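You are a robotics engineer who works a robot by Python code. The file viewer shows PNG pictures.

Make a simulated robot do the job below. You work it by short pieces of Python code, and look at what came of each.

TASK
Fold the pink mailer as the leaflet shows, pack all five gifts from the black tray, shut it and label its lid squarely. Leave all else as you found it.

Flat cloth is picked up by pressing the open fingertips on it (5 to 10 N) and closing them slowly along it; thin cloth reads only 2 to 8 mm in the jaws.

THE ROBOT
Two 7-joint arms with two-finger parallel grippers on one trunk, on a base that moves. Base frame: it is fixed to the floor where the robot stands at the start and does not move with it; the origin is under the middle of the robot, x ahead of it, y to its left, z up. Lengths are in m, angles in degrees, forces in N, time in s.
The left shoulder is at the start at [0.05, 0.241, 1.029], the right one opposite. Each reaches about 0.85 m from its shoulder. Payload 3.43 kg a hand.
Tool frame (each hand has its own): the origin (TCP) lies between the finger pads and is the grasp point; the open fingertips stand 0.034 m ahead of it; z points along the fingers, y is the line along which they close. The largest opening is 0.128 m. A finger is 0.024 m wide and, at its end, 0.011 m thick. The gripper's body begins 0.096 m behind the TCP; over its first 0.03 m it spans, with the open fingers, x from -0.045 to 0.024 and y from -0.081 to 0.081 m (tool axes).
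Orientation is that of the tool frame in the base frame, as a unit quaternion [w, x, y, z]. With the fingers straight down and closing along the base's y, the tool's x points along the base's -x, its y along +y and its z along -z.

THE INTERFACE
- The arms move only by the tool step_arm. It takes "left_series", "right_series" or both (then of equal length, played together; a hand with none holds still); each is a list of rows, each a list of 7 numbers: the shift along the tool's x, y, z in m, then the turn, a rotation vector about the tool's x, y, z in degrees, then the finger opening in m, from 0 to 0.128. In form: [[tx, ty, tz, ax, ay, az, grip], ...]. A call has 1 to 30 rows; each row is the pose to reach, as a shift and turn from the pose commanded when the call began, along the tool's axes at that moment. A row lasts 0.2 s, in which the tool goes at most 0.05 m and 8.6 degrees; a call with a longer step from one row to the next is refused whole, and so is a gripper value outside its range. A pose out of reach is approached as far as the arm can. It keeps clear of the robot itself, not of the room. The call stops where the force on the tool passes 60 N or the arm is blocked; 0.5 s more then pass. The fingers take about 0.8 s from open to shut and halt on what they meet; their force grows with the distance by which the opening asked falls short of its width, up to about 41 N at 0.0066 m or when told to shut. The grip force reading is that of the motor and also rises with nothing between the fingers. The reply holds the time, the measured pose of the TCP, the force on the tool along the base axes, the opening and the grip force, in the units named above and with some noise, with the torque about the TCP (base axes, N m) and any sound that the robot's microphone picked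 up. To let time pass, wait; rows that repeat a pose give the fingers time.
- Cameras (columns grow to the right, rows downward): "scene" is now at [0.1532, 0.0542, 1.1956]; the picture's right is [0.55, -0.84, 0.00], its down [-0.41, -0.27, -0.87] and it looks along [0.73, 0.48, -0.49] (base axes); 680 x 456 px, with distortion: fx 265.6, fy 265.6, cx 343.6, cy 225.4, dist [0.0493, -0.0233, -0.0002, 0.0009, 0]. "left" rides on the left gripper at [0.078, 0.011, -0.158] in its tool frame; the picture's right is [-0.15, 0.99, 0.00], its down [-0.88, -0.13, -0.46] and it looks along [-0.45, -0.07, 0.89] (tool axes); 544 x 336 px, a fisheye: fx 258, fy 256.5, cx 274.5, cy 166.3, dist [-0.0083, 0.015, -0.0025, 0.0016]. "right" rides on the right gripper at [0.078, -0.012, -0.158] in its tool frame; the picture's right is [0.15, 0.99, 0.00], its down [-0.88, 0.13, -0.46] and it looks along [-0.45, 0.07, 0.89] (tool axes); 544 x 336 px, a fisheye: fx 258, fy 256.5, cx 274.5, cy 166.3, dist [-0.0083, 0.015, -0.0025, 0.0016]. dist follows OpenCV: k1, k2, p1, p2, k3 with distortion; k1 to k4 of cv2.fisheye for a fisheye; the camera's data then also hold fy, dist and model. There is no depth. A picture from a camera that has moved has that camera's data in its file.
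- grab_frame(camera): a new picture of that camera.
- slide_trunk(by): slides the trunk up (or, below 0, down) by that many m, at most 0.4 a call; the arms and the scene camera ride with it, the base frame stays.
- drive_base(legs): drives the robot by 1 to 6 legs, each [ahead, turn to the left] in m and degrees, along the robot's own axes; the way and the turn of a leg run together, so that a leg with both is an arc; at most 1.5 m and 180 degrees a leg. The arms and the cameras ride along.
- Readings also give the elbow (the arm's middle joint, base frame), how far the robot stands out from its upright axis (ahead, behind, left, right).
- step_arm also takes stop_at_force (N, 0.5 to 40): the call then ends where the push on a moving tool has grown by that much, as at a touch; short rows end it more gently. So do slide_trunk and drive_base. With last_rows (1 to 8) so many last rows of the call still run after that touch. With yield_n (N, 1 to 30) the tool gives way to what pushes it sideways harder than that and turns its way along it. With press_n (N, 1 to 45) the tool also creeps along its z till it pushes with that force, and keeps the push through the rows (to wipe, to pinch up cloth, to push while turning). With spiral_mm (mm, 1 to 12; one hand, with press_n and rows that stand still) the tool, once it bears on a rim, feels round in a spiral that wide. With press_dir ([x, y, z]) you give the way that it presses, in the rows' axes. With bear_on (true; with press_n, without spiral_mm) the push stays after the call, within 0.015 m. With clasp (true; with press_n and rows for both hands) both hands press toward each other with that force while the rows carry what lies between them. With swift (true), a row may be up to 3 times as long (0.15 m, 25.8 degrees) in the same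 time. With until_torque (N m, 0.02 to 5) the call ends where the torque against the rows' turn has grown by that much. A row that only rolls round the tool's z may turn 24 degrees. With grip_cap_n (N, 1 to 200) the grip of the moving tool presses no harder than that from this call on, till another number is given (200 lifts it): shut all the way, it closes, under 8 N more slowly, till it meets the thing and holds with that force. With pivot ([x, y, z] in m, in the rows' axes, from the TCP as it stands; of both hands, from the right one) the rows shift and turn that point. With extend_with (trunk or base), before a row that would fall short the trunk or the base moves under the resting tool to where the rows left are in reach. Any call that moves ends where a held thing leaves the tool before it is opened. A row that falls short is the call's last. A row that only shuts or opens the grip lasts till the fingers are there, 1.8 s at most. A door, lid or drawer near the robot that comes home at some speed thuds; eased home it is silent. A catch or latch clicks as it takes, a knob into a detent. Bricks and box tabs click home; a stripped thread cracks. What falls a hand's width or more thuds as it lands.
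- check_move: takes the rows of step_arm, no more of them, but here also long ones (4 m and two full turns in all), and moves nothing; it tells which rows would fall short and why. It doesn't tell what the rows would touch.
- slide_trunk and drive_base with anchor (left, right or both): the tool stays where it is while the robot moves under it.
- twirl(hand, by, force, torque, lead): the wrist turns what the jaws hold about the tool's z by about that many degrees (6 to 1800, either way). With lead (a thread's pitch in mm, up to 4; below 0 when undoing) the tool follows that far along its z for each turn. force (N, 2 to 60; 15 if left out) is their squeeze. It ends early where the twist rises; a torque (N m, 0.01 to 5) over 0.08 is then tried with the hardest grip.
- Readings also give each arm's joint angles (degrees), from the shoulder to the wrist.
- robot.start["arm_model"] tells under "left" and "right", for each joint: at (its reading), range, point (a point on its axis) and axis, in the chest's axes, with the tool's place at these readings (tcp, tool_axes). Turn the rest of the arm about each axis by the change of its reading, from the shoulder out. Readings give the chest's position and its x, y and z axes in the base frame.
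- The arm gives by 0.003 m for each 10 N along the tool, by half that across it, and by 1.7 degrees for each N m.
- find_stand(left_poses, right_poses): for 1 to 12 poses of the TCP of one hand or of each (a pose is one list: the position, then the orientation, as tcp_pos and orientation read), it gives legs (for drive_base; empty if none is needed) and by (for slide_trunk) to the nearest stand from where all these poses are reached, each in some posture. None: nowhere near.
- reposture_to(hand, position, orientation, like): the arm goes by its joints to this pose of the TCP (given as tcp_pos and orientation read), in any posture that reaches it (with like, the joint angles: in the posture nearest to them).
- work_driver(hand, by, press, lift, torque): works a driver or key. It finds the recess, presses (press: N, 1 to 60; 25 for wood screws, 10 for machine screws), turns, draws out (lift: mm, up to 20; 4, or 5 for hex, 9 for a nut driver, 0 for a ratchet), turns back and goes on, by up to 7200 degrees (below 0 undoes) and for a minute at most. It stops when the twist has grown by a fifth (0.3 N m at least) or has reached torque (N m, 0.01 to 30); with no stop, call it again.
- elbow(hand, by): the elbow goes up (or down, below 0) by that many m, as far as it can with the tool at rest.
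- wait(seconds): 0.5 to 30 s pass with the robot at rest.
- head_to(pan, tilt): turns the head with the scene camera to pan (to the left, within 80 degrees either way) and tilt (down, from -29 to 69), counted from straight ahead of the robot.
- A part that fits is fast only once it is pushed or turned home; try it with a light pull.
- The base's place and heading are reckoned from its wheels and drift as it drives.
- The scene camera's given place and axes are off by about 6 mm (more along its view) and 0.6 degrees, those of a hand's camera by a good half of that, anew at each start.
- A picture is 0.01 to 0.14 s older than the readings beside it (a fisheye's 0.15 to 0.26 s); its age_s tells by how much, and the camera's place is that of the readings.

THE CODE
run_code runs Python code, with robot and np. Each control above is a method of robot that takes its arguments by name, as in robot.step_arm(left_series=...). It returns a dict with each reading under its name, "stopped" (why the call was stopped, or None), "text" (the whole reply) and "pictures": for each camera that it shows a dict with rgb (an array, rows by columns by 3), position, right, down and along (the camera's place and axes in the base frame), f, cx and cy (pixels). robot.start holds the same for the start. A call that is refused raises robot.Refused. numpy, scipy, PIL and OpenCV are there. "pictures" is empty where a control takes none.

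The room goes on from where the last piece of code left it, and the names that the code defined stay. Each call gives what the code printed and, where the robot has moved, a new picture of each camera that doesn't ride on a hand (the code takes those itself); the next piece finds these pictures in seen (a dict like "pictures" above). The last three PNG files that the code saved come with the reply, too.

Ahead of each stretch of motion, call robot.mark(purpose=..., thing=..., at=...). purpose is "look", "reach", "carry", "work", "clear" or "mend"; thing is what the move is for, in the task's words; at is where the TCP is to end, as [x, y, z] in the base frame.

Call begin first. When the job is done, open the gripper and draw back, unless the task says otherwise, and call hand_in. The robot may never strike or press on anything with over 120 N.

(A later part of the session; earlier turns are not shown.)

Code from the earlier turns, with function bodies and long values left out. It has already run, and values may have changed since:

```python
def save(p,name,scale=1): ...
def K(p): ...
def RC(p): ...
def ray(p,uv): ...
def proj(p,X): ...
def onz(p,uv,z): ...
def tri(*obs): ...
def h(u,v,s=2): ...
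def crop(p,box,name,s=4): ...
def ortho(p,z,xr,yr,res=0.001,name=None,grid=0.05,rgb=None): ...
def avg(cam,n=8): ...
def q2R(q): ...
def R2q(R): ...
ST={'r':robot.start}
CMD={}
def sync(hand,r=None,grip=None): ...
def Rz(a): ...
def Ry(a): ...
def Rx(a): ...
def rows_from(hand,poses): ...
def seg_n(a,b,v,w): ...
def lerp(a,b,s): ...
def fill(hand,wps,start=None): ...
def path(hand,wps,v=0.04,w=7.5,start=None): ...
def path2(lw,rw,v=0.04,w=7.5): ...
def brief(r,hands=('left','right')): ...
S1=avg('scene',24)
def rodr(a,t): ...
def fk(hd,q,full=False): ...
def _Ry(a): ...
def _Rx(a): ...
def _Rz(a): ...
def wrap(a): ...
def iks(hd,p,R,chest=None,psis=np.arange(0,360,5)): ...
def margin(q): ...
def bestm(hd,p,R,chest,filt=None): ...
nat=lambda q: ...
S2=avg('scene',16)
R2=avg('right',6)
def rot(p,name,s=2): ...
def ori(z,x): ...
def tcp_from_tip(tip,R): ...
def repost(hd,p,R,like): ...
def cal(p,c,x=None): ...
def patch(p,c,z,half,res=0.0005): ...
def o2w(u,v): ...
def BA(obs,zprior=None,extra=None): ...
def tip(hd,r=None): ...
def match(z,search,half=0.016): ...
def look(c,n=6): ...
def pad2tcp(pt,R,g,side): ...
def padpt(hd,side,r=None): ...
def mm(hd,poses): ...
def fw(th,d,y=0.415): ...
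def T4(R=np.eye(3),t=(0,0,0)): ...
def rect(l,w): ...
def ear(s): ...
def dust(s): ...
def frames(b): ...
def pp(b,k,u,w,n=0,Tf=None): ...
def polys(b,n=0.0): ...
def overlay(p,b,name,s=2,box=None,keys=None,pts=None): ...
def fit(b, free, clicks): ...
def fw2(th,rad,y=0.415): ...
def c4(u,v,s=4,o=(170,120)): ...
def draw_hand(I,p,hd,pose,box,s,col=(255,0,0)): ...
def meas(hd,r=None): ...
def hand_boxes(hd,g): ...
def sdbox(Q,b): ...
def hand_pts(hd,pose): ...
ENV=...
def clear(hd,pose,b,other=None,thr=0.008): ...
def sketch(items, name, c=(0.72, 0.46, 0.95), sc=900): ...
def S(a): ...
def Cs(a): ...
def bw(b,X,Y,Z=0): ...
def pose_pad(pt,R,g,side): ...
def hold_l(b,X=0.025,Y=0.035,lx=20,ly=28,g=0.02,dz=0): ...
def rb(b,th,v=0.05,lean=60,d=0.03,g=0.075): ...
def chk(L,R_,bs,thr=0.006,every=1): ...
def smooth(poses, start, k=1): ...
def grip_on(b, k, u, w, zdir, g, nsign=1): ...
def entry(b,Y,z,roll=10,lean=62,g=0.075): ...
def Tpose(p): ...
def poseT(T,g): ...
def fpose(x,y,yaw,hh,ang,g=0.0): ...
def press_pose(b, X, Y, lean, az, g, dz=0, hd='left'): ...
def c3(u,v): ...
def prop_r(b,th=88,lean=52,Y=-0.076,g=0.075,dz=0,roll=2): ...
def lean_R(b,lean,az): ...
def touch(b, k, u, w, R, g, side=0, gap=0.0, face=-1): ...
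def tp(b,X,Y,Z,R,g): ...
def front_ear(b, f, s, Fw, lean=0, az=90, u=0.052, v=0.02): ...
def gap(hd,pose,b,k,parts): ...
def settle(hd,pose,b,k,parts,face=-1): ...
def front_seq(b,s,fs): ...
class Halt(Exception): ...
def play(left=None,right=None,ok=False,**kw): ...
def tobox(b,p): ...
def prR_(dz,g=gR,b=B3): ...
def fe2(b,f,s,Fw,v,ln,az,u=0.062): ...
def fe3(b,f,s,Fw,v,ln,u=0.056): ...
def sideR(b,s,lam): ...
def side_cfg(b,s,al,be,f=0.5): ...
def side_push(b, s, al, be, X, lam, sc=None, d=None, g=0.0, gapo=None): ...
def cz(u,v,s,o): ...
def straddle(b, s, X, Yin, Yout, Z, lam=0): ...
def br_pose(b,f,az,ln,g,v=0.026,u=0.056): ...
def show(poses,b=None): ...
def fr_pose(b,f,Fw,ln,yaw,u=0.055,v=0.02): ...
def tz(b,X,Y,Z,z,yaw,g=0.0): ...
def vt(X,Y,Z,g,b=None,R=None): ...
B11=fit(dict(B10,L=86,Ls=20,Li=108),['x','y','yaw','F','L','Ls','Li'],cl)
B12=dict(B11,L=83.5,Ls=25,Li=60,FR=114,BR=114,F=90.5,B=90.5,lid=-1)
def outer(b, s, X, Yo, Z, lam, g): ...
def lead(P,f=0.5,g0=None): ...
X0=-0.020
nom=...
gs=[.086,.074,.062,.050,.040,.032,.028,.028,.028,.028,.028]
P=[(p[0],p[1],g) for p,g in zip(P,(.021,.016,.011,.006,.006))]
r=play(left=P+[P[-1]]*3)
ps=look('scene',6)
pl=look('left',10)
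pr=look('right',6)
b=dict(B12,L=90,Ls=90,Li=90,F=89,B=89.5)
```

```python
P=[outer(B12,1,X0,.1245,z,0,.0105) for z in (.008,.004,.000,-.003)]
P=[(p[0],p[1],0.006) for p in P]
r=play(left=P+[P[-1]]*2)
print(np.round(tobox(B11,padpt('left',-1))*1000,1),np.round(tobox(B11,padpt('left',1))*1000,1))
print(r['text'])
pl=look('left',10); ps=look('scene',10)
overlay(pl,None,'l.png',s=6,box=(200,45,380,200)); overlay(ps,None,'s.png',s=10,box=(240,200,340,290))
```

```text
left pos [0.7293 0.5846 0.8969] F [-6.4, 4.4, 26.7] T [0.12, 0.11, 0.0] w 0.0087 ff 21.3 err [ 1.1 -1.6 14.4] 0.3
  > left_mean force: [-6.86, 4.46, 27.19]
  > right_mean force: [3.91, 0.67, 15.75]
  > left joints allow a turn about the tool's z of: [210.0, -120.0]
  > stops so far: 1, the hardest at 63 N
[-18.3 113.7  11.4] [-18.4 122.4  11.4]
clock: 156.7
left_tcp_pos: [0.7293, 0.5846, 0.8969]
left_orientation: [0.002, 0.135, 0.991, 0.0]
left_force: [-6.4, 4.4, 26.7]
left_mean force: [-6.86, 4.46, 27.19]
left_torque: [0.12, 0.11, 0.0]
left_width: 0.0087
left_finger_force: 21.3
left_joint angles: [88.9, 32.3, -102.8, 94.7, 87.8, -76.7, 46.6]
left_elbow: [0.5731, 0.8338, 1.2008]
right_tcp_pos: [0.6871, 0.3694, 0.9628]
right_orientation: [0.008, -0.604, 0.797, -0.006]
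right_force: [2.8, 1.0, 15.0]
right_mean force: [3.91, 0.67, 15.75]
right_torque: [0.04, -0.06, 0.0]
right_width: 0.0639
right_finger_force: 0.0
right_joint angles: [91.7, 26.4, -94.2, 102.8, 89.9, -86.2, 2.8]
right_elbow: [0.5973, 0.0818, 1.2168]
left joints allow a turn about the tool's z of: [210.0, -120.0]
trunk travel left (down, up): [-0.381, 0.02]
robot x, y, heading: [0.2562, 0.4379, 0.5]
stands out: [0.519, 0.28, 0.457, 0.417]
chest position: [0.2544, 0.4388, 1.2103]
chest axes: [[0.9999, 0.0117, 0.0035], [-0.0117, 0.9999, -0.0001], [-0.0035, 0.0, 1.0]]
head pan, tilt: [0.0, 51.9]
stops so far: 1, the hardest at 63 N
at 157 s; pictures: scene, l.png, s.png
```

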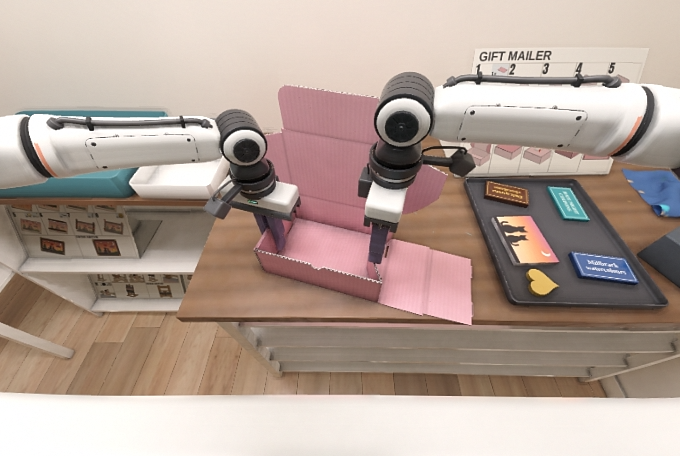

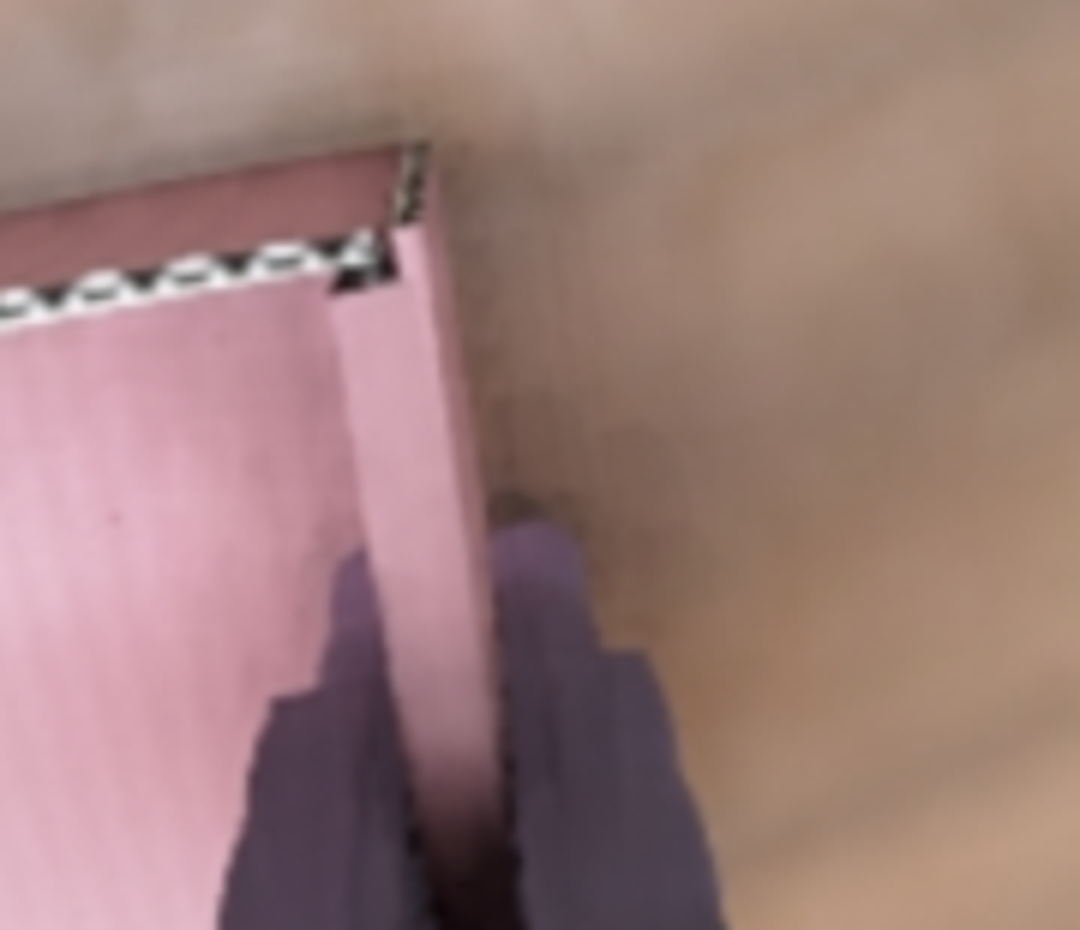

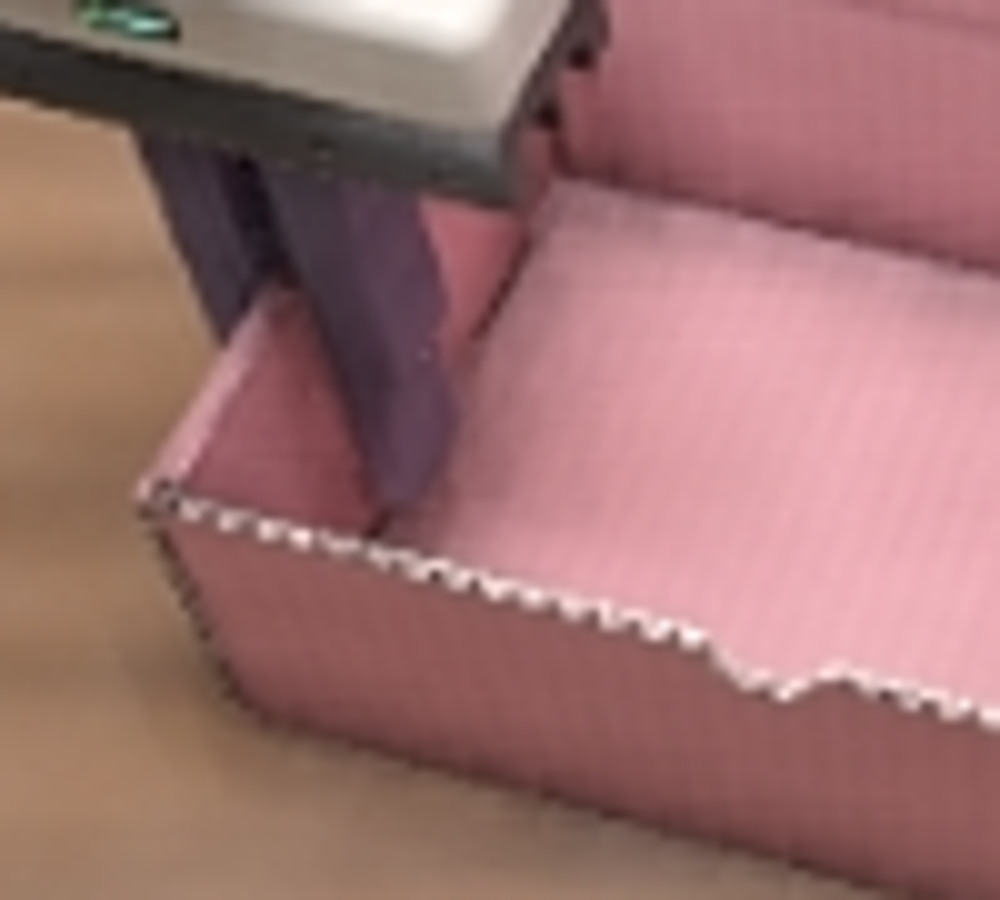

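```python
c=CMD['left']
r=play(left=[(c[0],c[1],0.006)]*5,grip_cap_n=10)
print(np.round(tobox(B11,padpt('left',-1))*1000,1),np.round(tobox(B11,padpt('left',1))*1000,1))
print([k for k in r.keys()])
pl=look('left',10); ps=look('scene',10)
overlay(pl,None,'l.png',s=6,box=(200,45,380,200)); overlay(ps,None,'s.png',s=10,box=(240,200,340,290))
```

```text
left pos [0.7294 0.5846 0.8965] F [-6.1, 4.7, 26.1] T [0.05, 0.06, 0.0] w 0.0085 ff 20.1 err [ 1.2 -1.6 14. ] 0.5
  > left_mean force: [-6.21, 4.81, 26.15]
  > right_mean force: [3.6, 0.38, 15.43]
  > left joints allow a turn about the tool's z of: [210.0, -120.0]
  > stops so far: 1, the hardest at 63 N
[-18.1 113.9  11. ] [-18.1 122.4  11. ]
['stopped', 'text', 'clock', 'left_tcp_pos', 'left_orientation', 'left_force', 'left_mean force', 'left_torque', 'left_width', 'left_finger_force', 'left_joint angles', 'left_elbow', 'right_tcp_pos', 'right_orientation', 'right_force', 'right_mean force', 'right_torque', 'right_width', 'right_finger_force', 'right_joint angles', 'right_elbow', "left joints allow a turn about the tool's z of", 'trunk travel left (down, up)', 'robot x, y, heading', 'stands out', 'chest position', 'chest axes', 'head pan, tilt', 'stops so far', 'pictures']
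at 158 s; pictures: scene, l.png, s.png
```

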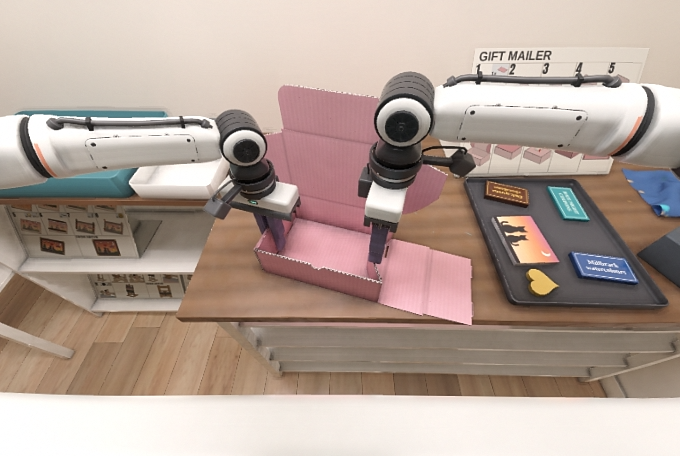

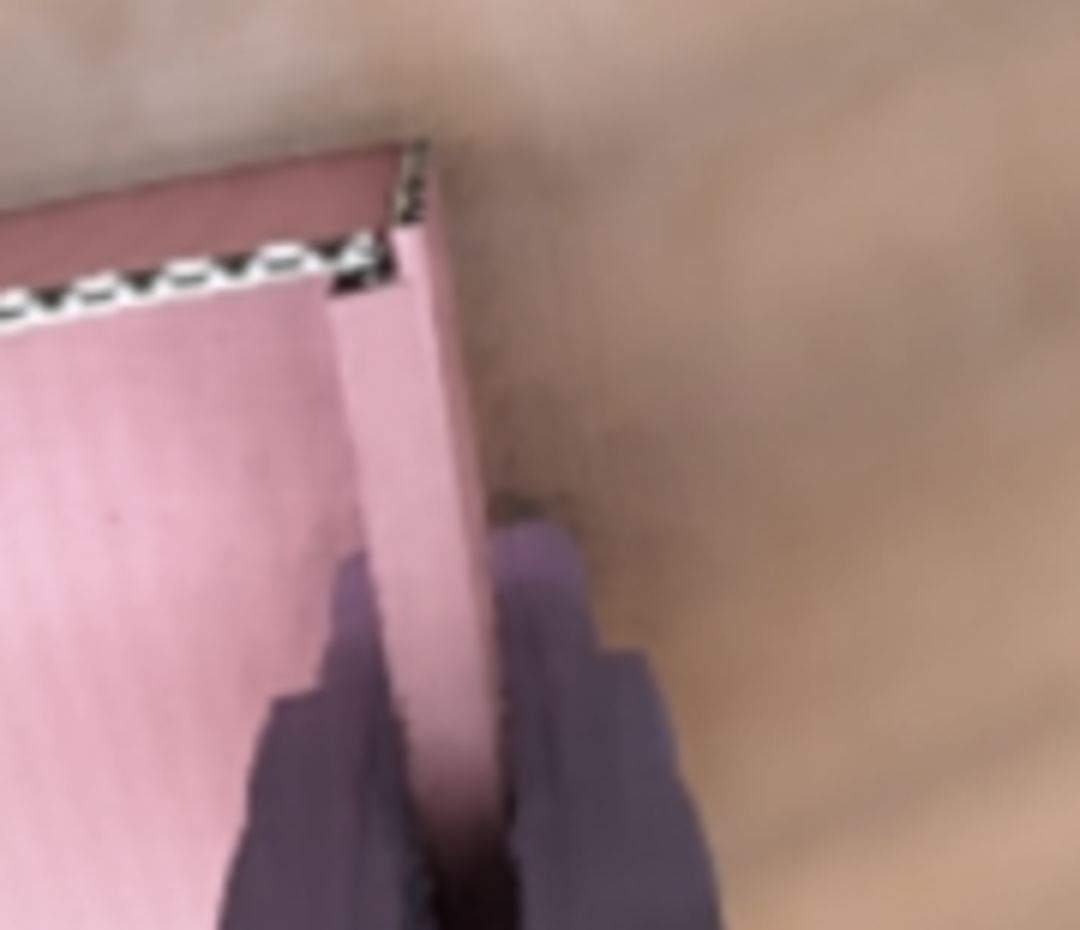

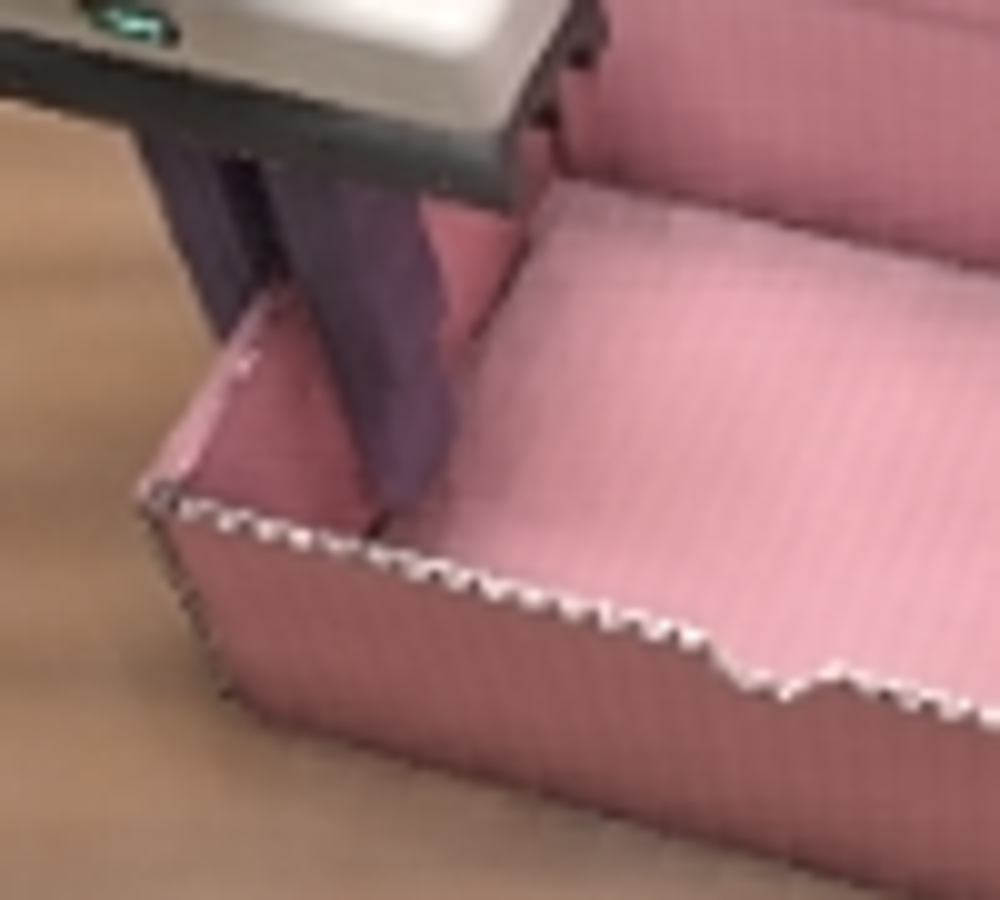

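```python
c=CMD['left']
r=play(left=[(c[0],c[1],0.0092)]*4,grip_cap_n=200)
print(np.round(tobox(B11,padpt('left',-1))*1000,1),np.round(tobox(B11,padpt('left',1))*1000,1))
print([k for k in r.keys() if 'sound' in k or 'heard' in k])
pl=look('left',10); ps=look('scene',10)
overlay(pl,None,'l.png',s=6,box=(200,45,380,200)); overlay(ps,None,'s.png',s=10,box=(240,200,340,290))
```

```text
left pos [0.7307 0.5849 0.8959] F [0.2, -0.3, 0.5] T [-0.03, -0.03, 0.04] w 0.0097 ff 2.4 err [ 2.5 -1.3 13.4] 0.5
  > left_mean force: [-1.08, -0.68, 0.43]
  > right_mean force: [0.48, 0.97, 16.58]
  > left joints allow a turn about the tool's z of: [210.0, -120.0]
  > stops so far: 1, the hardest at 63 N
[-16.9 113.9  10.4] [-16.9 123.6  10.4]
[]
at 161 s; pictures: scene, l.png, s.png
```

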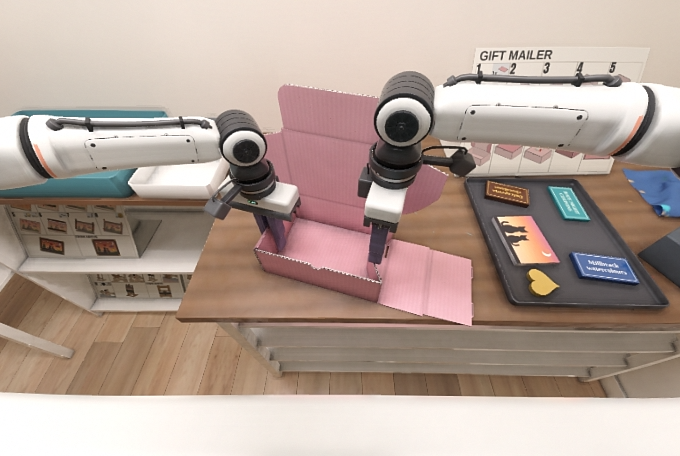

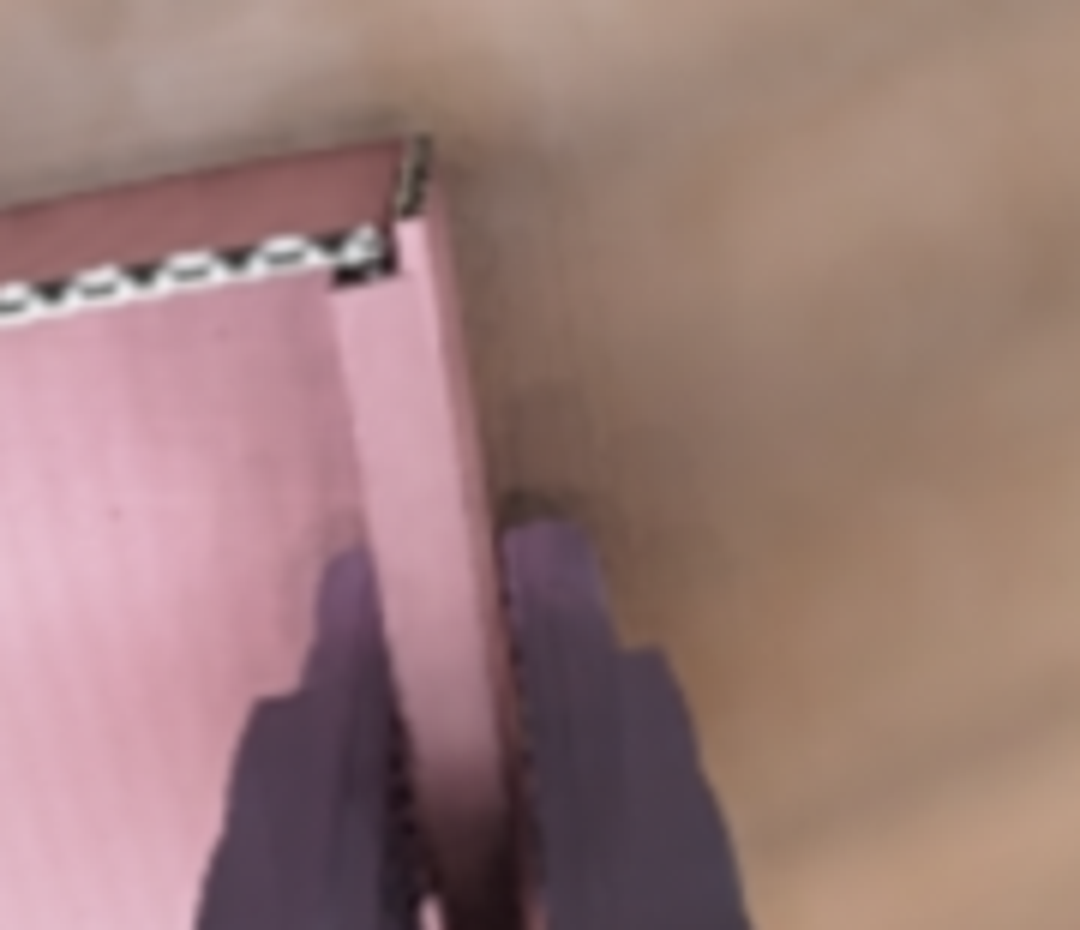

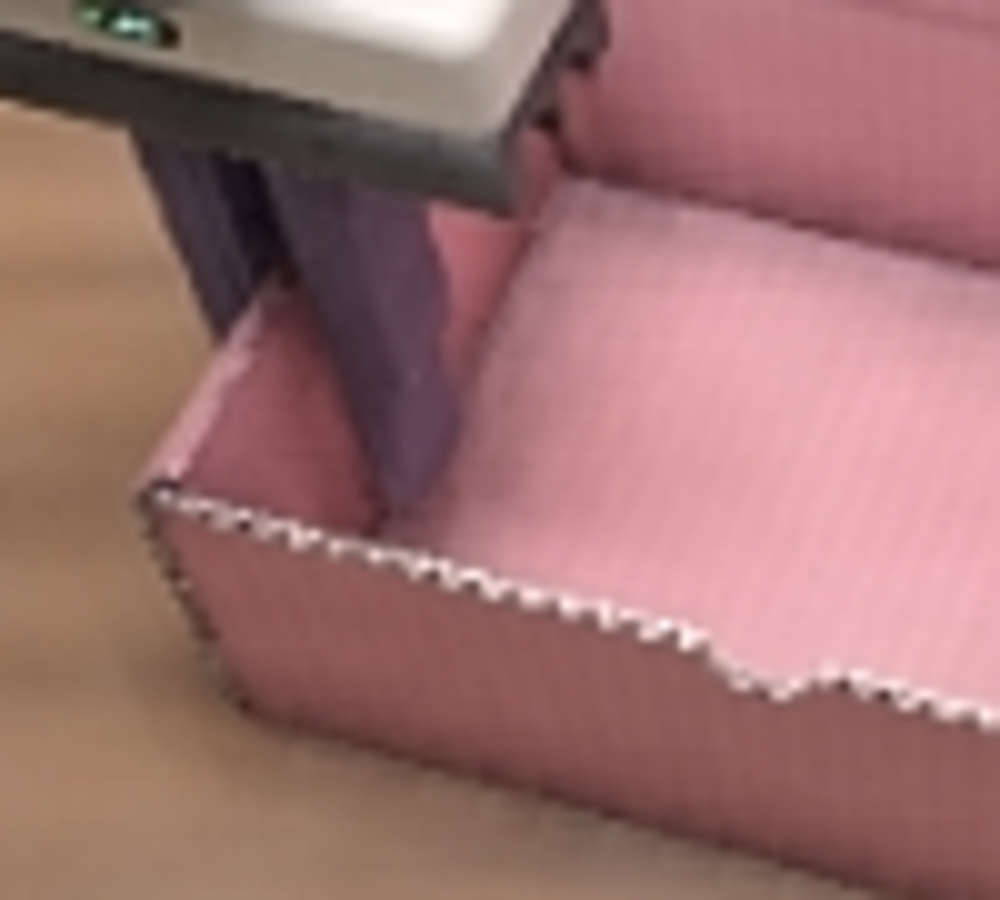

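```python
sync('left',r,grip=0.0092)
c=CMD['left']
r=play(left=[(c[0],c[1],0.004)],grip_cap_n=12)
c=CMD['left']
P=[(c[0]+np.array([0,0,-d]),c[1],0.004) for d in (.004,.008,.012,.015,.015,.015)]
r=play(left=P)
print(np.round(tobox(B11,padpt('left',-1))*1000,1),np.round(tobox(B11,padpt('left',1))*1000,1))
pl=look('left',10); ps=look('scene',10)
overlay(pl,None,'l.png',s=6,box=(200,45,380,200)); overlay(ps,None,'s.png',s=10,box=(240,200,340,290))
```

```text
left pos [0.7309 0.5853 0.8958] F [-1.4, 0.4, 1.1] T [-0.13, -0.23, 0.03] w 0.0085 ff 19.5 err [ 0.2  0.4 -0.1] 0.2
  > left_mean force: [-1.31, 0.56, 1.62]
  > right_mean force: [0.54, 0.51, 16.75]
  > left joints allow a turn about the tool's z of: [210.0, -120.0]
  > stops so far: 1, the hardest at 63 N
  left pos [0.731  0.5846 0.8888] F [-6.9, 8.6, 40.2] T [0.02, 0.09, -0.02] w 0.009 ff 21.1 err [ 0.3 -0.3  7.9] 0.5
  > left_mean force: [-6.5, 8.56, 40.84]
  > right_mean force: [5.32, 0.33, 14.79]
  > left joints allow a turn about the tool's z of: [210.0, -120.0]
  > heard: click, click
  > stops so far: 1, the hardest at 63 N
[-16.5 114.4   3.3] [-16.5 123.4   3.3]
at 163 s; pictures: scene, l.png, s.png
```

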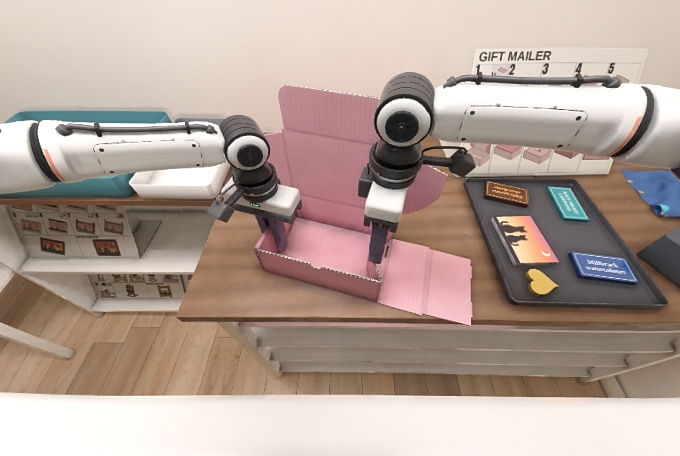

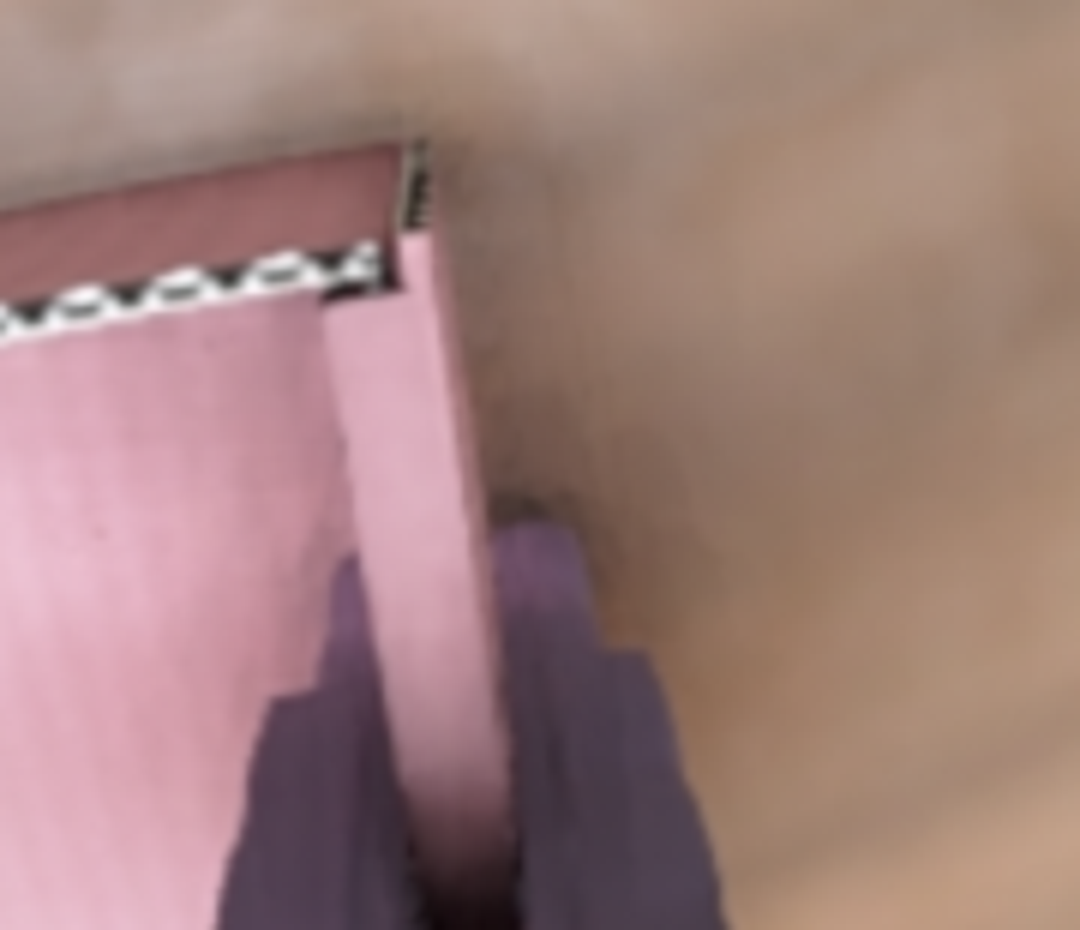

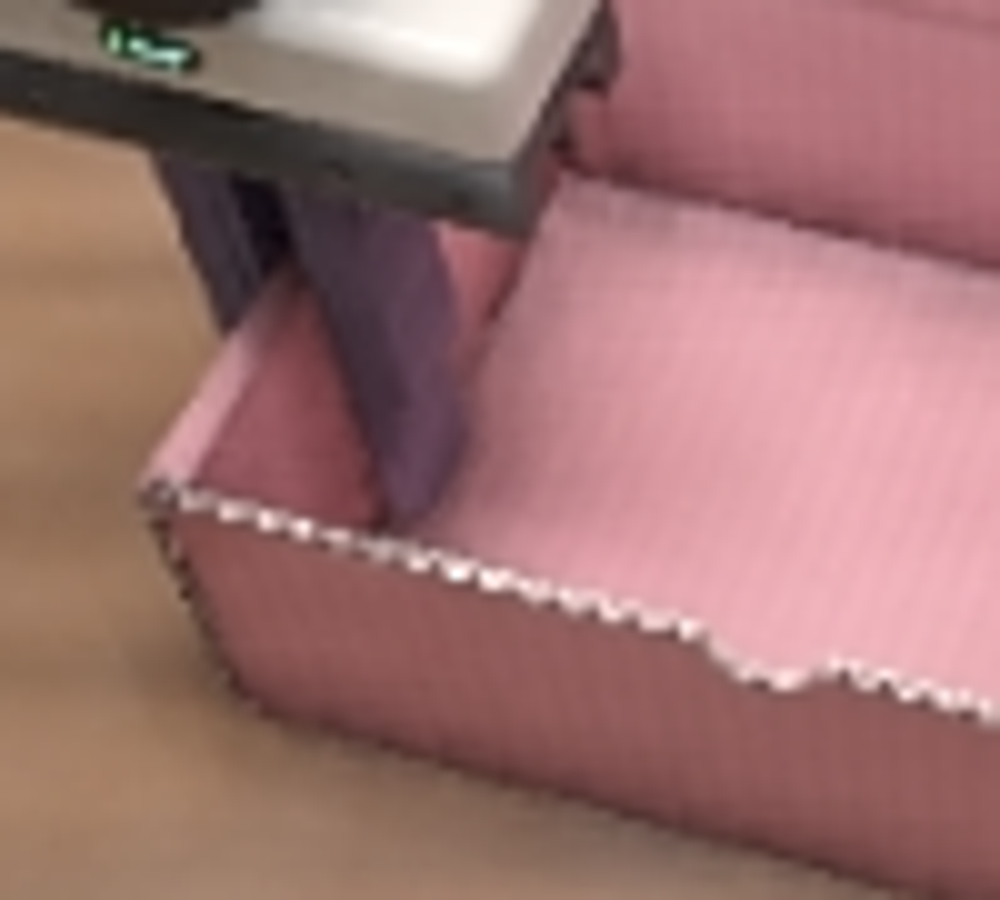

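```python
p0=cal(S2,'scene')
overlay(p0,None,'a.png',s=2)
ortho(p0,0.91,(0.55,0.90),(-0.50,-0.15),0.0004,'b.png')
print(p0['position'],p0['along'])
```

```text
[0.3981 0.4332 1.3484] [ 0.6218  0.0045 -0.7831]
at 163 s; pictures: a.png, b.png
```

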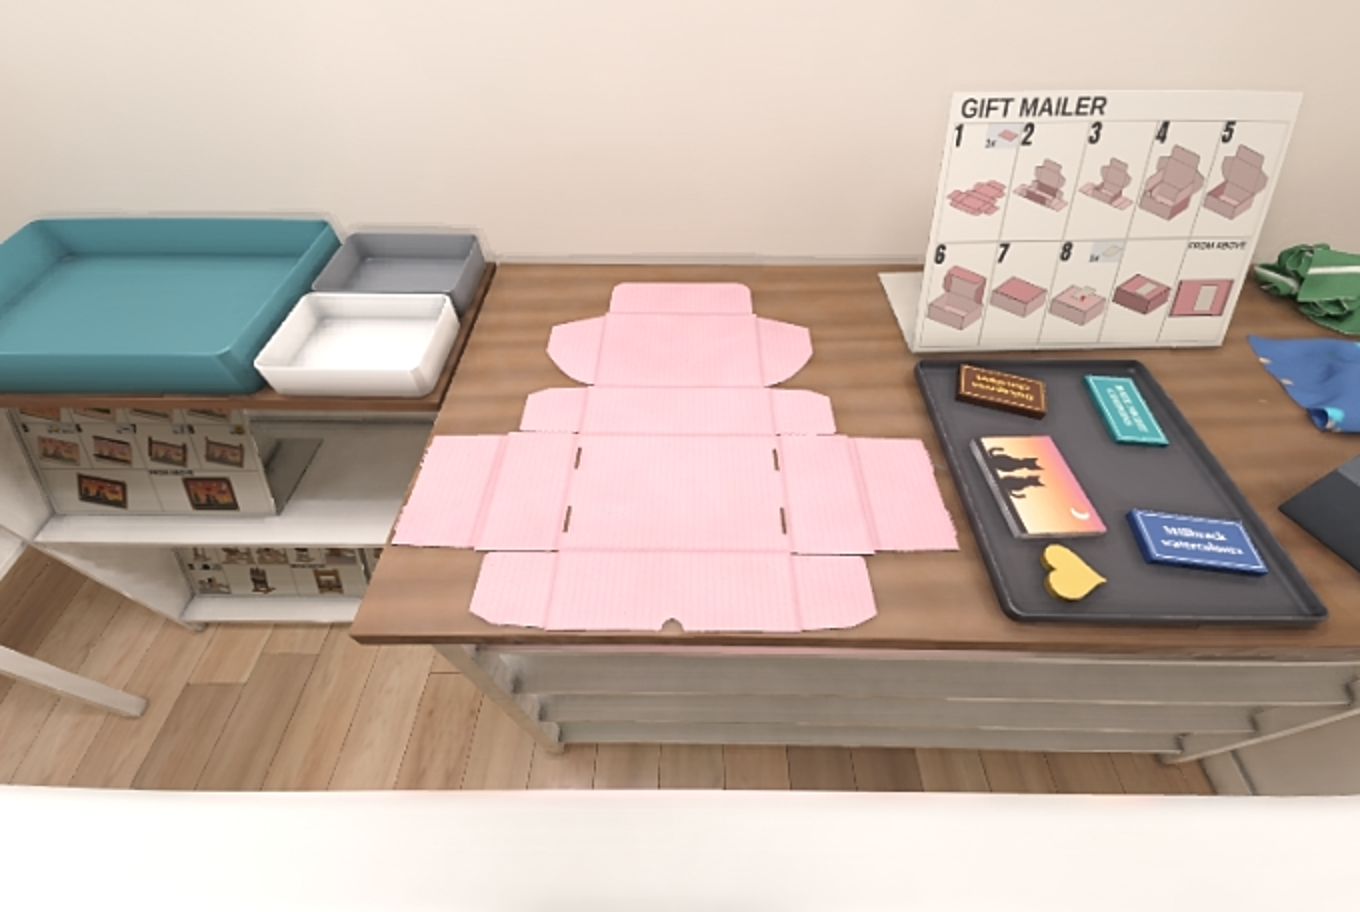

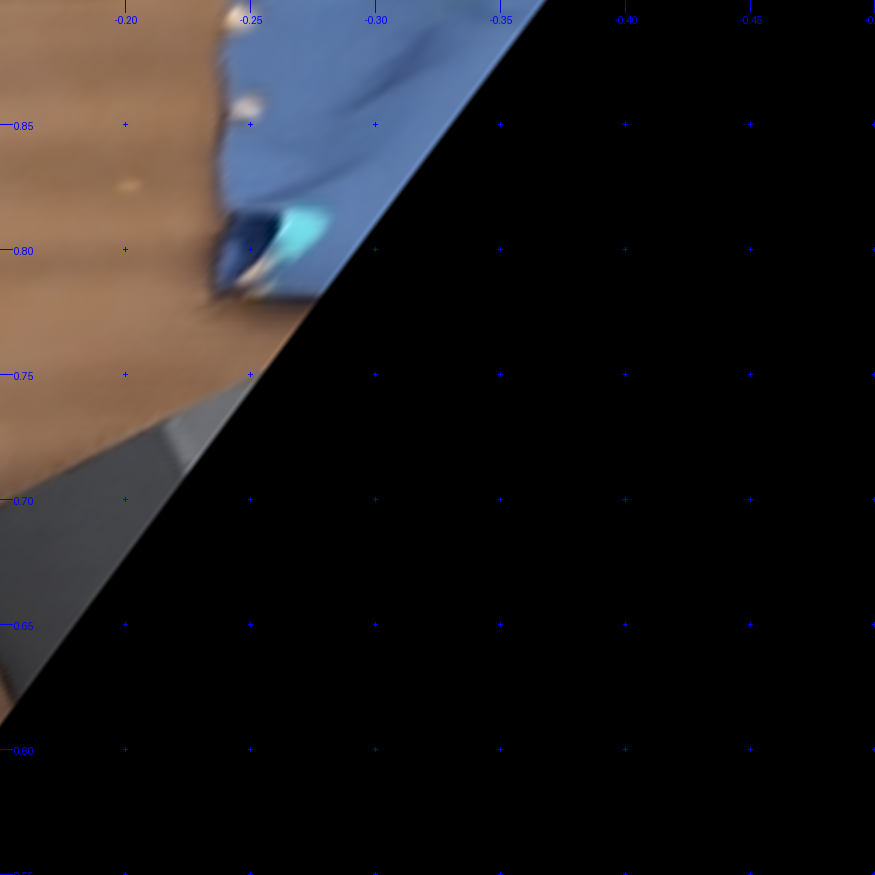

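```python
names=[k for k,v in globals().items() if isinstance(v,dict) and 'rgb' in v]
for k in names:
    v=globals()[k]; print(k,v['rgb'].shape,np.round(v['position'],3),np.round(v['along'],2))
for k,v in robot.start['pictures'].items(): print('start',k,np.round(v['position'],3),np.round(v['along'],2))
import os; print(os.listdir('.'))
```

```text
S0 (456, 680, 3) [0.153 0.054 1.196] [ 0.73  0.48 -0.49]
S1 (456, 680, 3) [ 0.171 -0.021  1.212] [ 0.92 -0.19 -0.34]
S2 (456, 680, 3) [0.41  0.441 1.337] [ 0.62  0.01 -0.79]
L2 (336, 544, 3) [0.494 0.92  1.421] [ 0.45 -0.06 -0.89]
R2 (336, 544, 3) [0.483 0.086 1.419] [ 0.45  0.07 -0.89]
pl (336, 544, 3) [0.655 0.611 1.049] [ 0.43 -0.17 -0.89]
pr (336, 544, 3) [0.68  0.29  1.119] [ 0.07  0.45 -0.89]
S3 (456, 680, 3) [0.41  0.441 1.34 ] [ 0.62  0.01 -0.79]
L3 (336, 544, 3) [0.758 0.723 1.076] [-0.07 -0.84 -0.55]
R3 (336, 544, 3) [0.636 0.312 1.143] [-0.07  0.45 -0.89]
S4 (456, 680, 3) [0.41  0.441 1.336] [ 0.62  0.01 -0.79]
L4 (336, 544, 3) [0.753 0.656 0.987] [-0.07 -0.84 -0.55]
R4 (336, 544, 3) [0.636 0.311 1.143] [-0.07  0.45 -0.89]
p0 (456, 680, 3) [0.398 0.433 1.348] [ 0.62  0.   -0.78]
S5 (456, 680, 3) [0.398 0.433 1.348] [ 0.62  0.   -0.78]
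R5 (336, 544, 3) [0.641 0.311 1.141] [-0.07  0.46 -0.89]
S6 (456, 680, 3) [0.397 0.433 1.35 ] [ 0.62  0.   -0.78]
R6 (336, 544, 3) [0.563 0.335 1.091] [ 0.3   0.46 -0.84]
S7 (456, 680, 3) [0.397 0.433 1.348] [ 0.62  0.   -0.78]
R7 (336, 544, 3) [0.652 0.337 1.102] [ 0.31  0.46 -0.84]
S8 (456, 680, 3) [0.396 0.433 1.348] [ 0.62  0.   -0.78]
R8 (336, 544, 3) [0.587 0.342 1.101] [ 0.31  0.46 -0.83]
S9 (456, 680, 3) [0.396 0.434 1.346] [ 0.62  0.   -0.78]
R9 (336, 544, 3) [0.716 0.171 0.912] [ 0.15  0.98 -0.15]
Sx (456, 680, 3) [0.398 0.433 1.35 ] [ 0.62  0.   -0.78]
Rx_ (336, 544, 3) [0.759 0.169 0.911] [-0.02  0.99 -0.13]
L9 (336, 544, 3) [0.636 0.581 1.046] [ 0.42 -0.18 -0.89]
Lx (336, 544, 3) [0.704 0.659 1.041] [-0.22 -0.64 -0.73]
ps (456, 680, 3) [0.393 0.433 1.352] [ 0.63  0.   -0.78]
start scene [0.153 0.054 1.196] [ 0.73  0.48 -0.49]
start right [0.29  0.054 1.218] [ 0.45  0.07 -0.89]
start left [0.241 0.478 1.242] [ 0.45 -0.06 -0.89]
['now.json', '.link', 'r.png', 'l2.png', '.new', 'a.png', '.mark', 'c.png', 's.png', 'scene.png', '.shown', 'l.png', 'printed.txt', 'left.png', 'pics', 'r0.png', 'b.png', 'right.png']
at 163 s; pictures: none, as the robot has not moved
```

```python
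p1=cal(S1,'scene')
overlay(p1,None,'a.png',s=2)
overlay(p1,None,'b.png',s=8,box=(370,240,520,350))
overlay(cal(R2,'right'),None,'c.png',s=2)
```

```text
at 163 s; pictures: a.png, b.png, c.png
```

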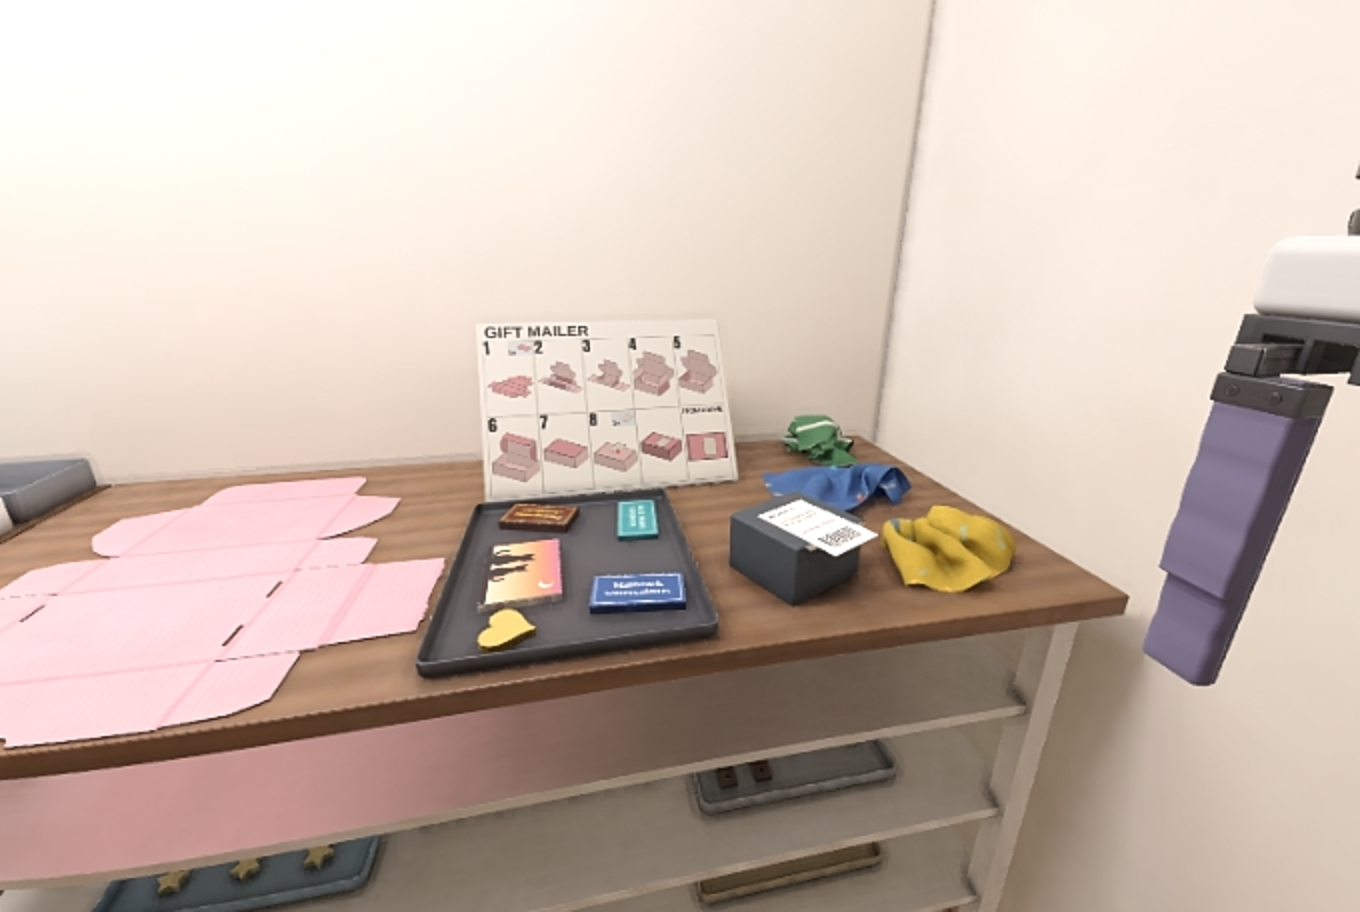

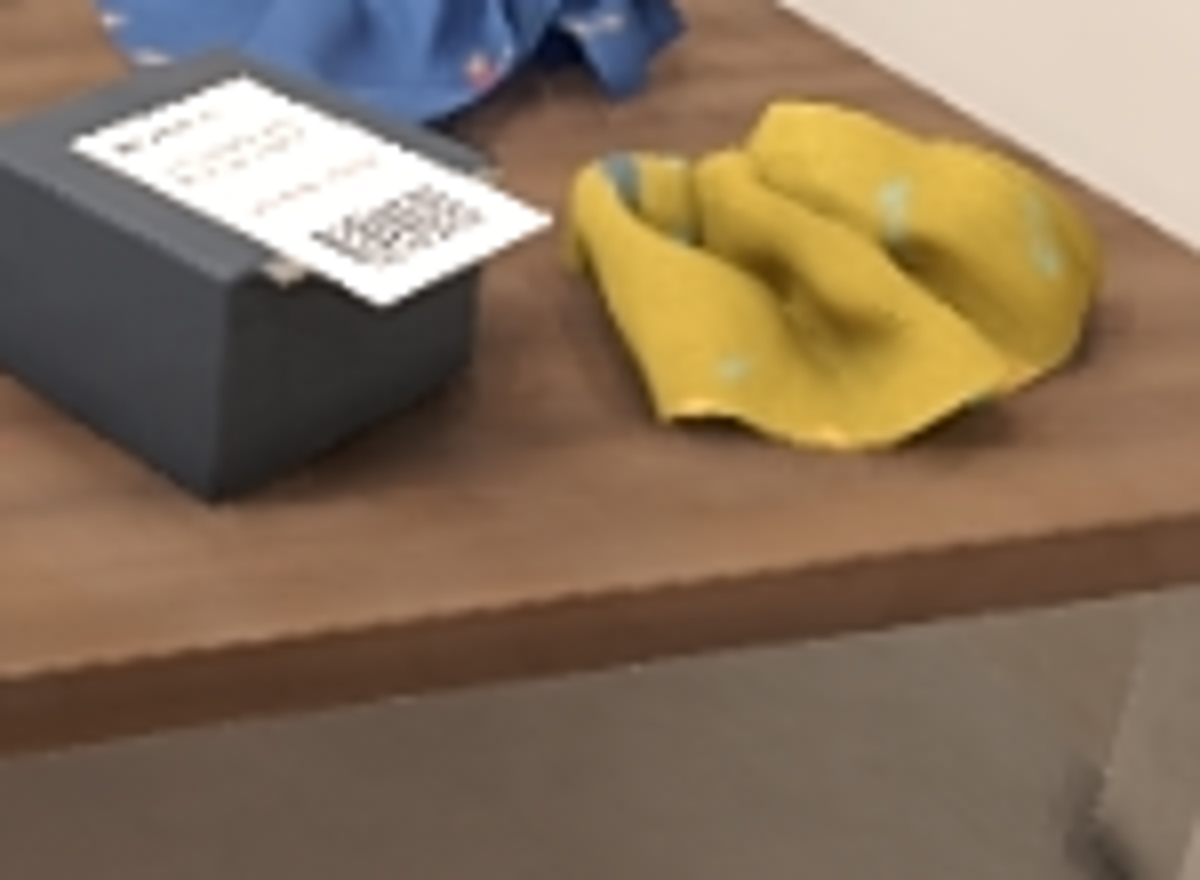

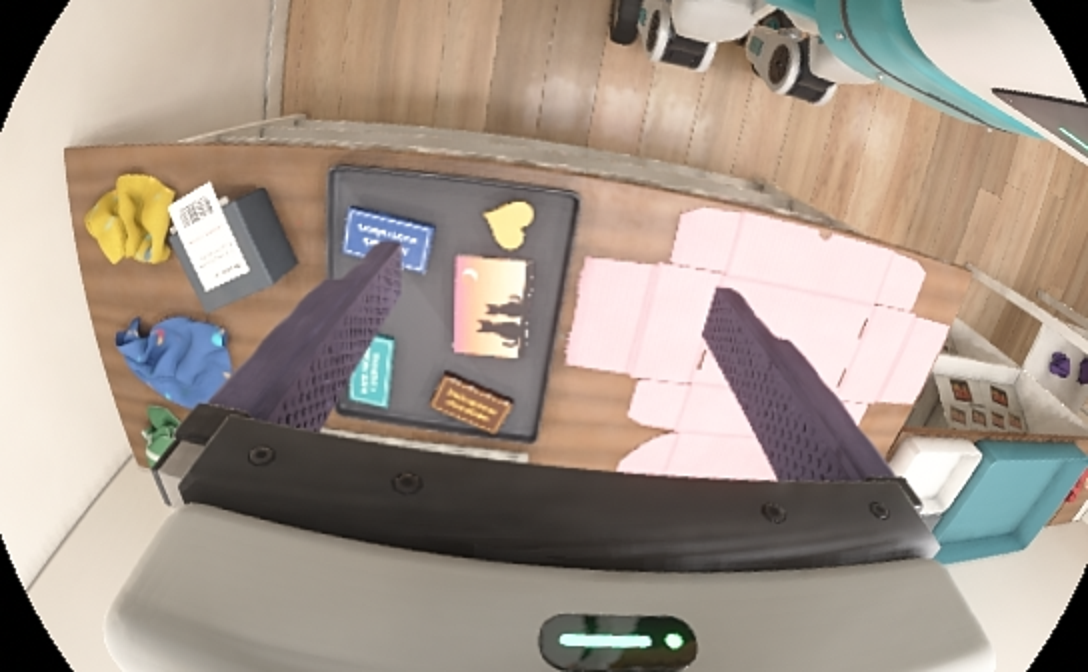

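```python
print({k:np.round(v,3).tolist() for k,v in ENV.items()})
# box frame from the pinch: the pinch's middle is at Y=0.1195
r=ST['r']; Lm=(np.array(r['left_tcp_pos']),q2R(r['left_orientation']),0.004)
print('pinch mid',np.round(tobox(B11,tip('left'))*1000,1))
pr=look('right',6); pl=look('left',6)
B13=dict(B11,L=90,Ls=90,Li=90,F=89,B=89.5,FR=117,BR=117,lid=-1,FL=90,BL=90)
overlay(pr,B13,'r.png',s=4,box=(150,10,420,230)); overlay(pl,B13,'l.png',s=2)
```

```text
{'table': [[0.576, 1.17], [-0.6, 0.748], [0.825, 0.85]], 'tray': [[0.595, 0.965], [-0.18, 0.122], [0.85, 0.875]], 'wtray': [[0.865, 1.2], [0.755, 1.4], [0.82, 0.91]], 'leaflet': [[0.965, 1.15], [-0.3, 0.14], [0.85, 1.15]]}
pinch mid [-16.5 118.9   3.3]
at 163 s; pictures: r.png, l.png
```

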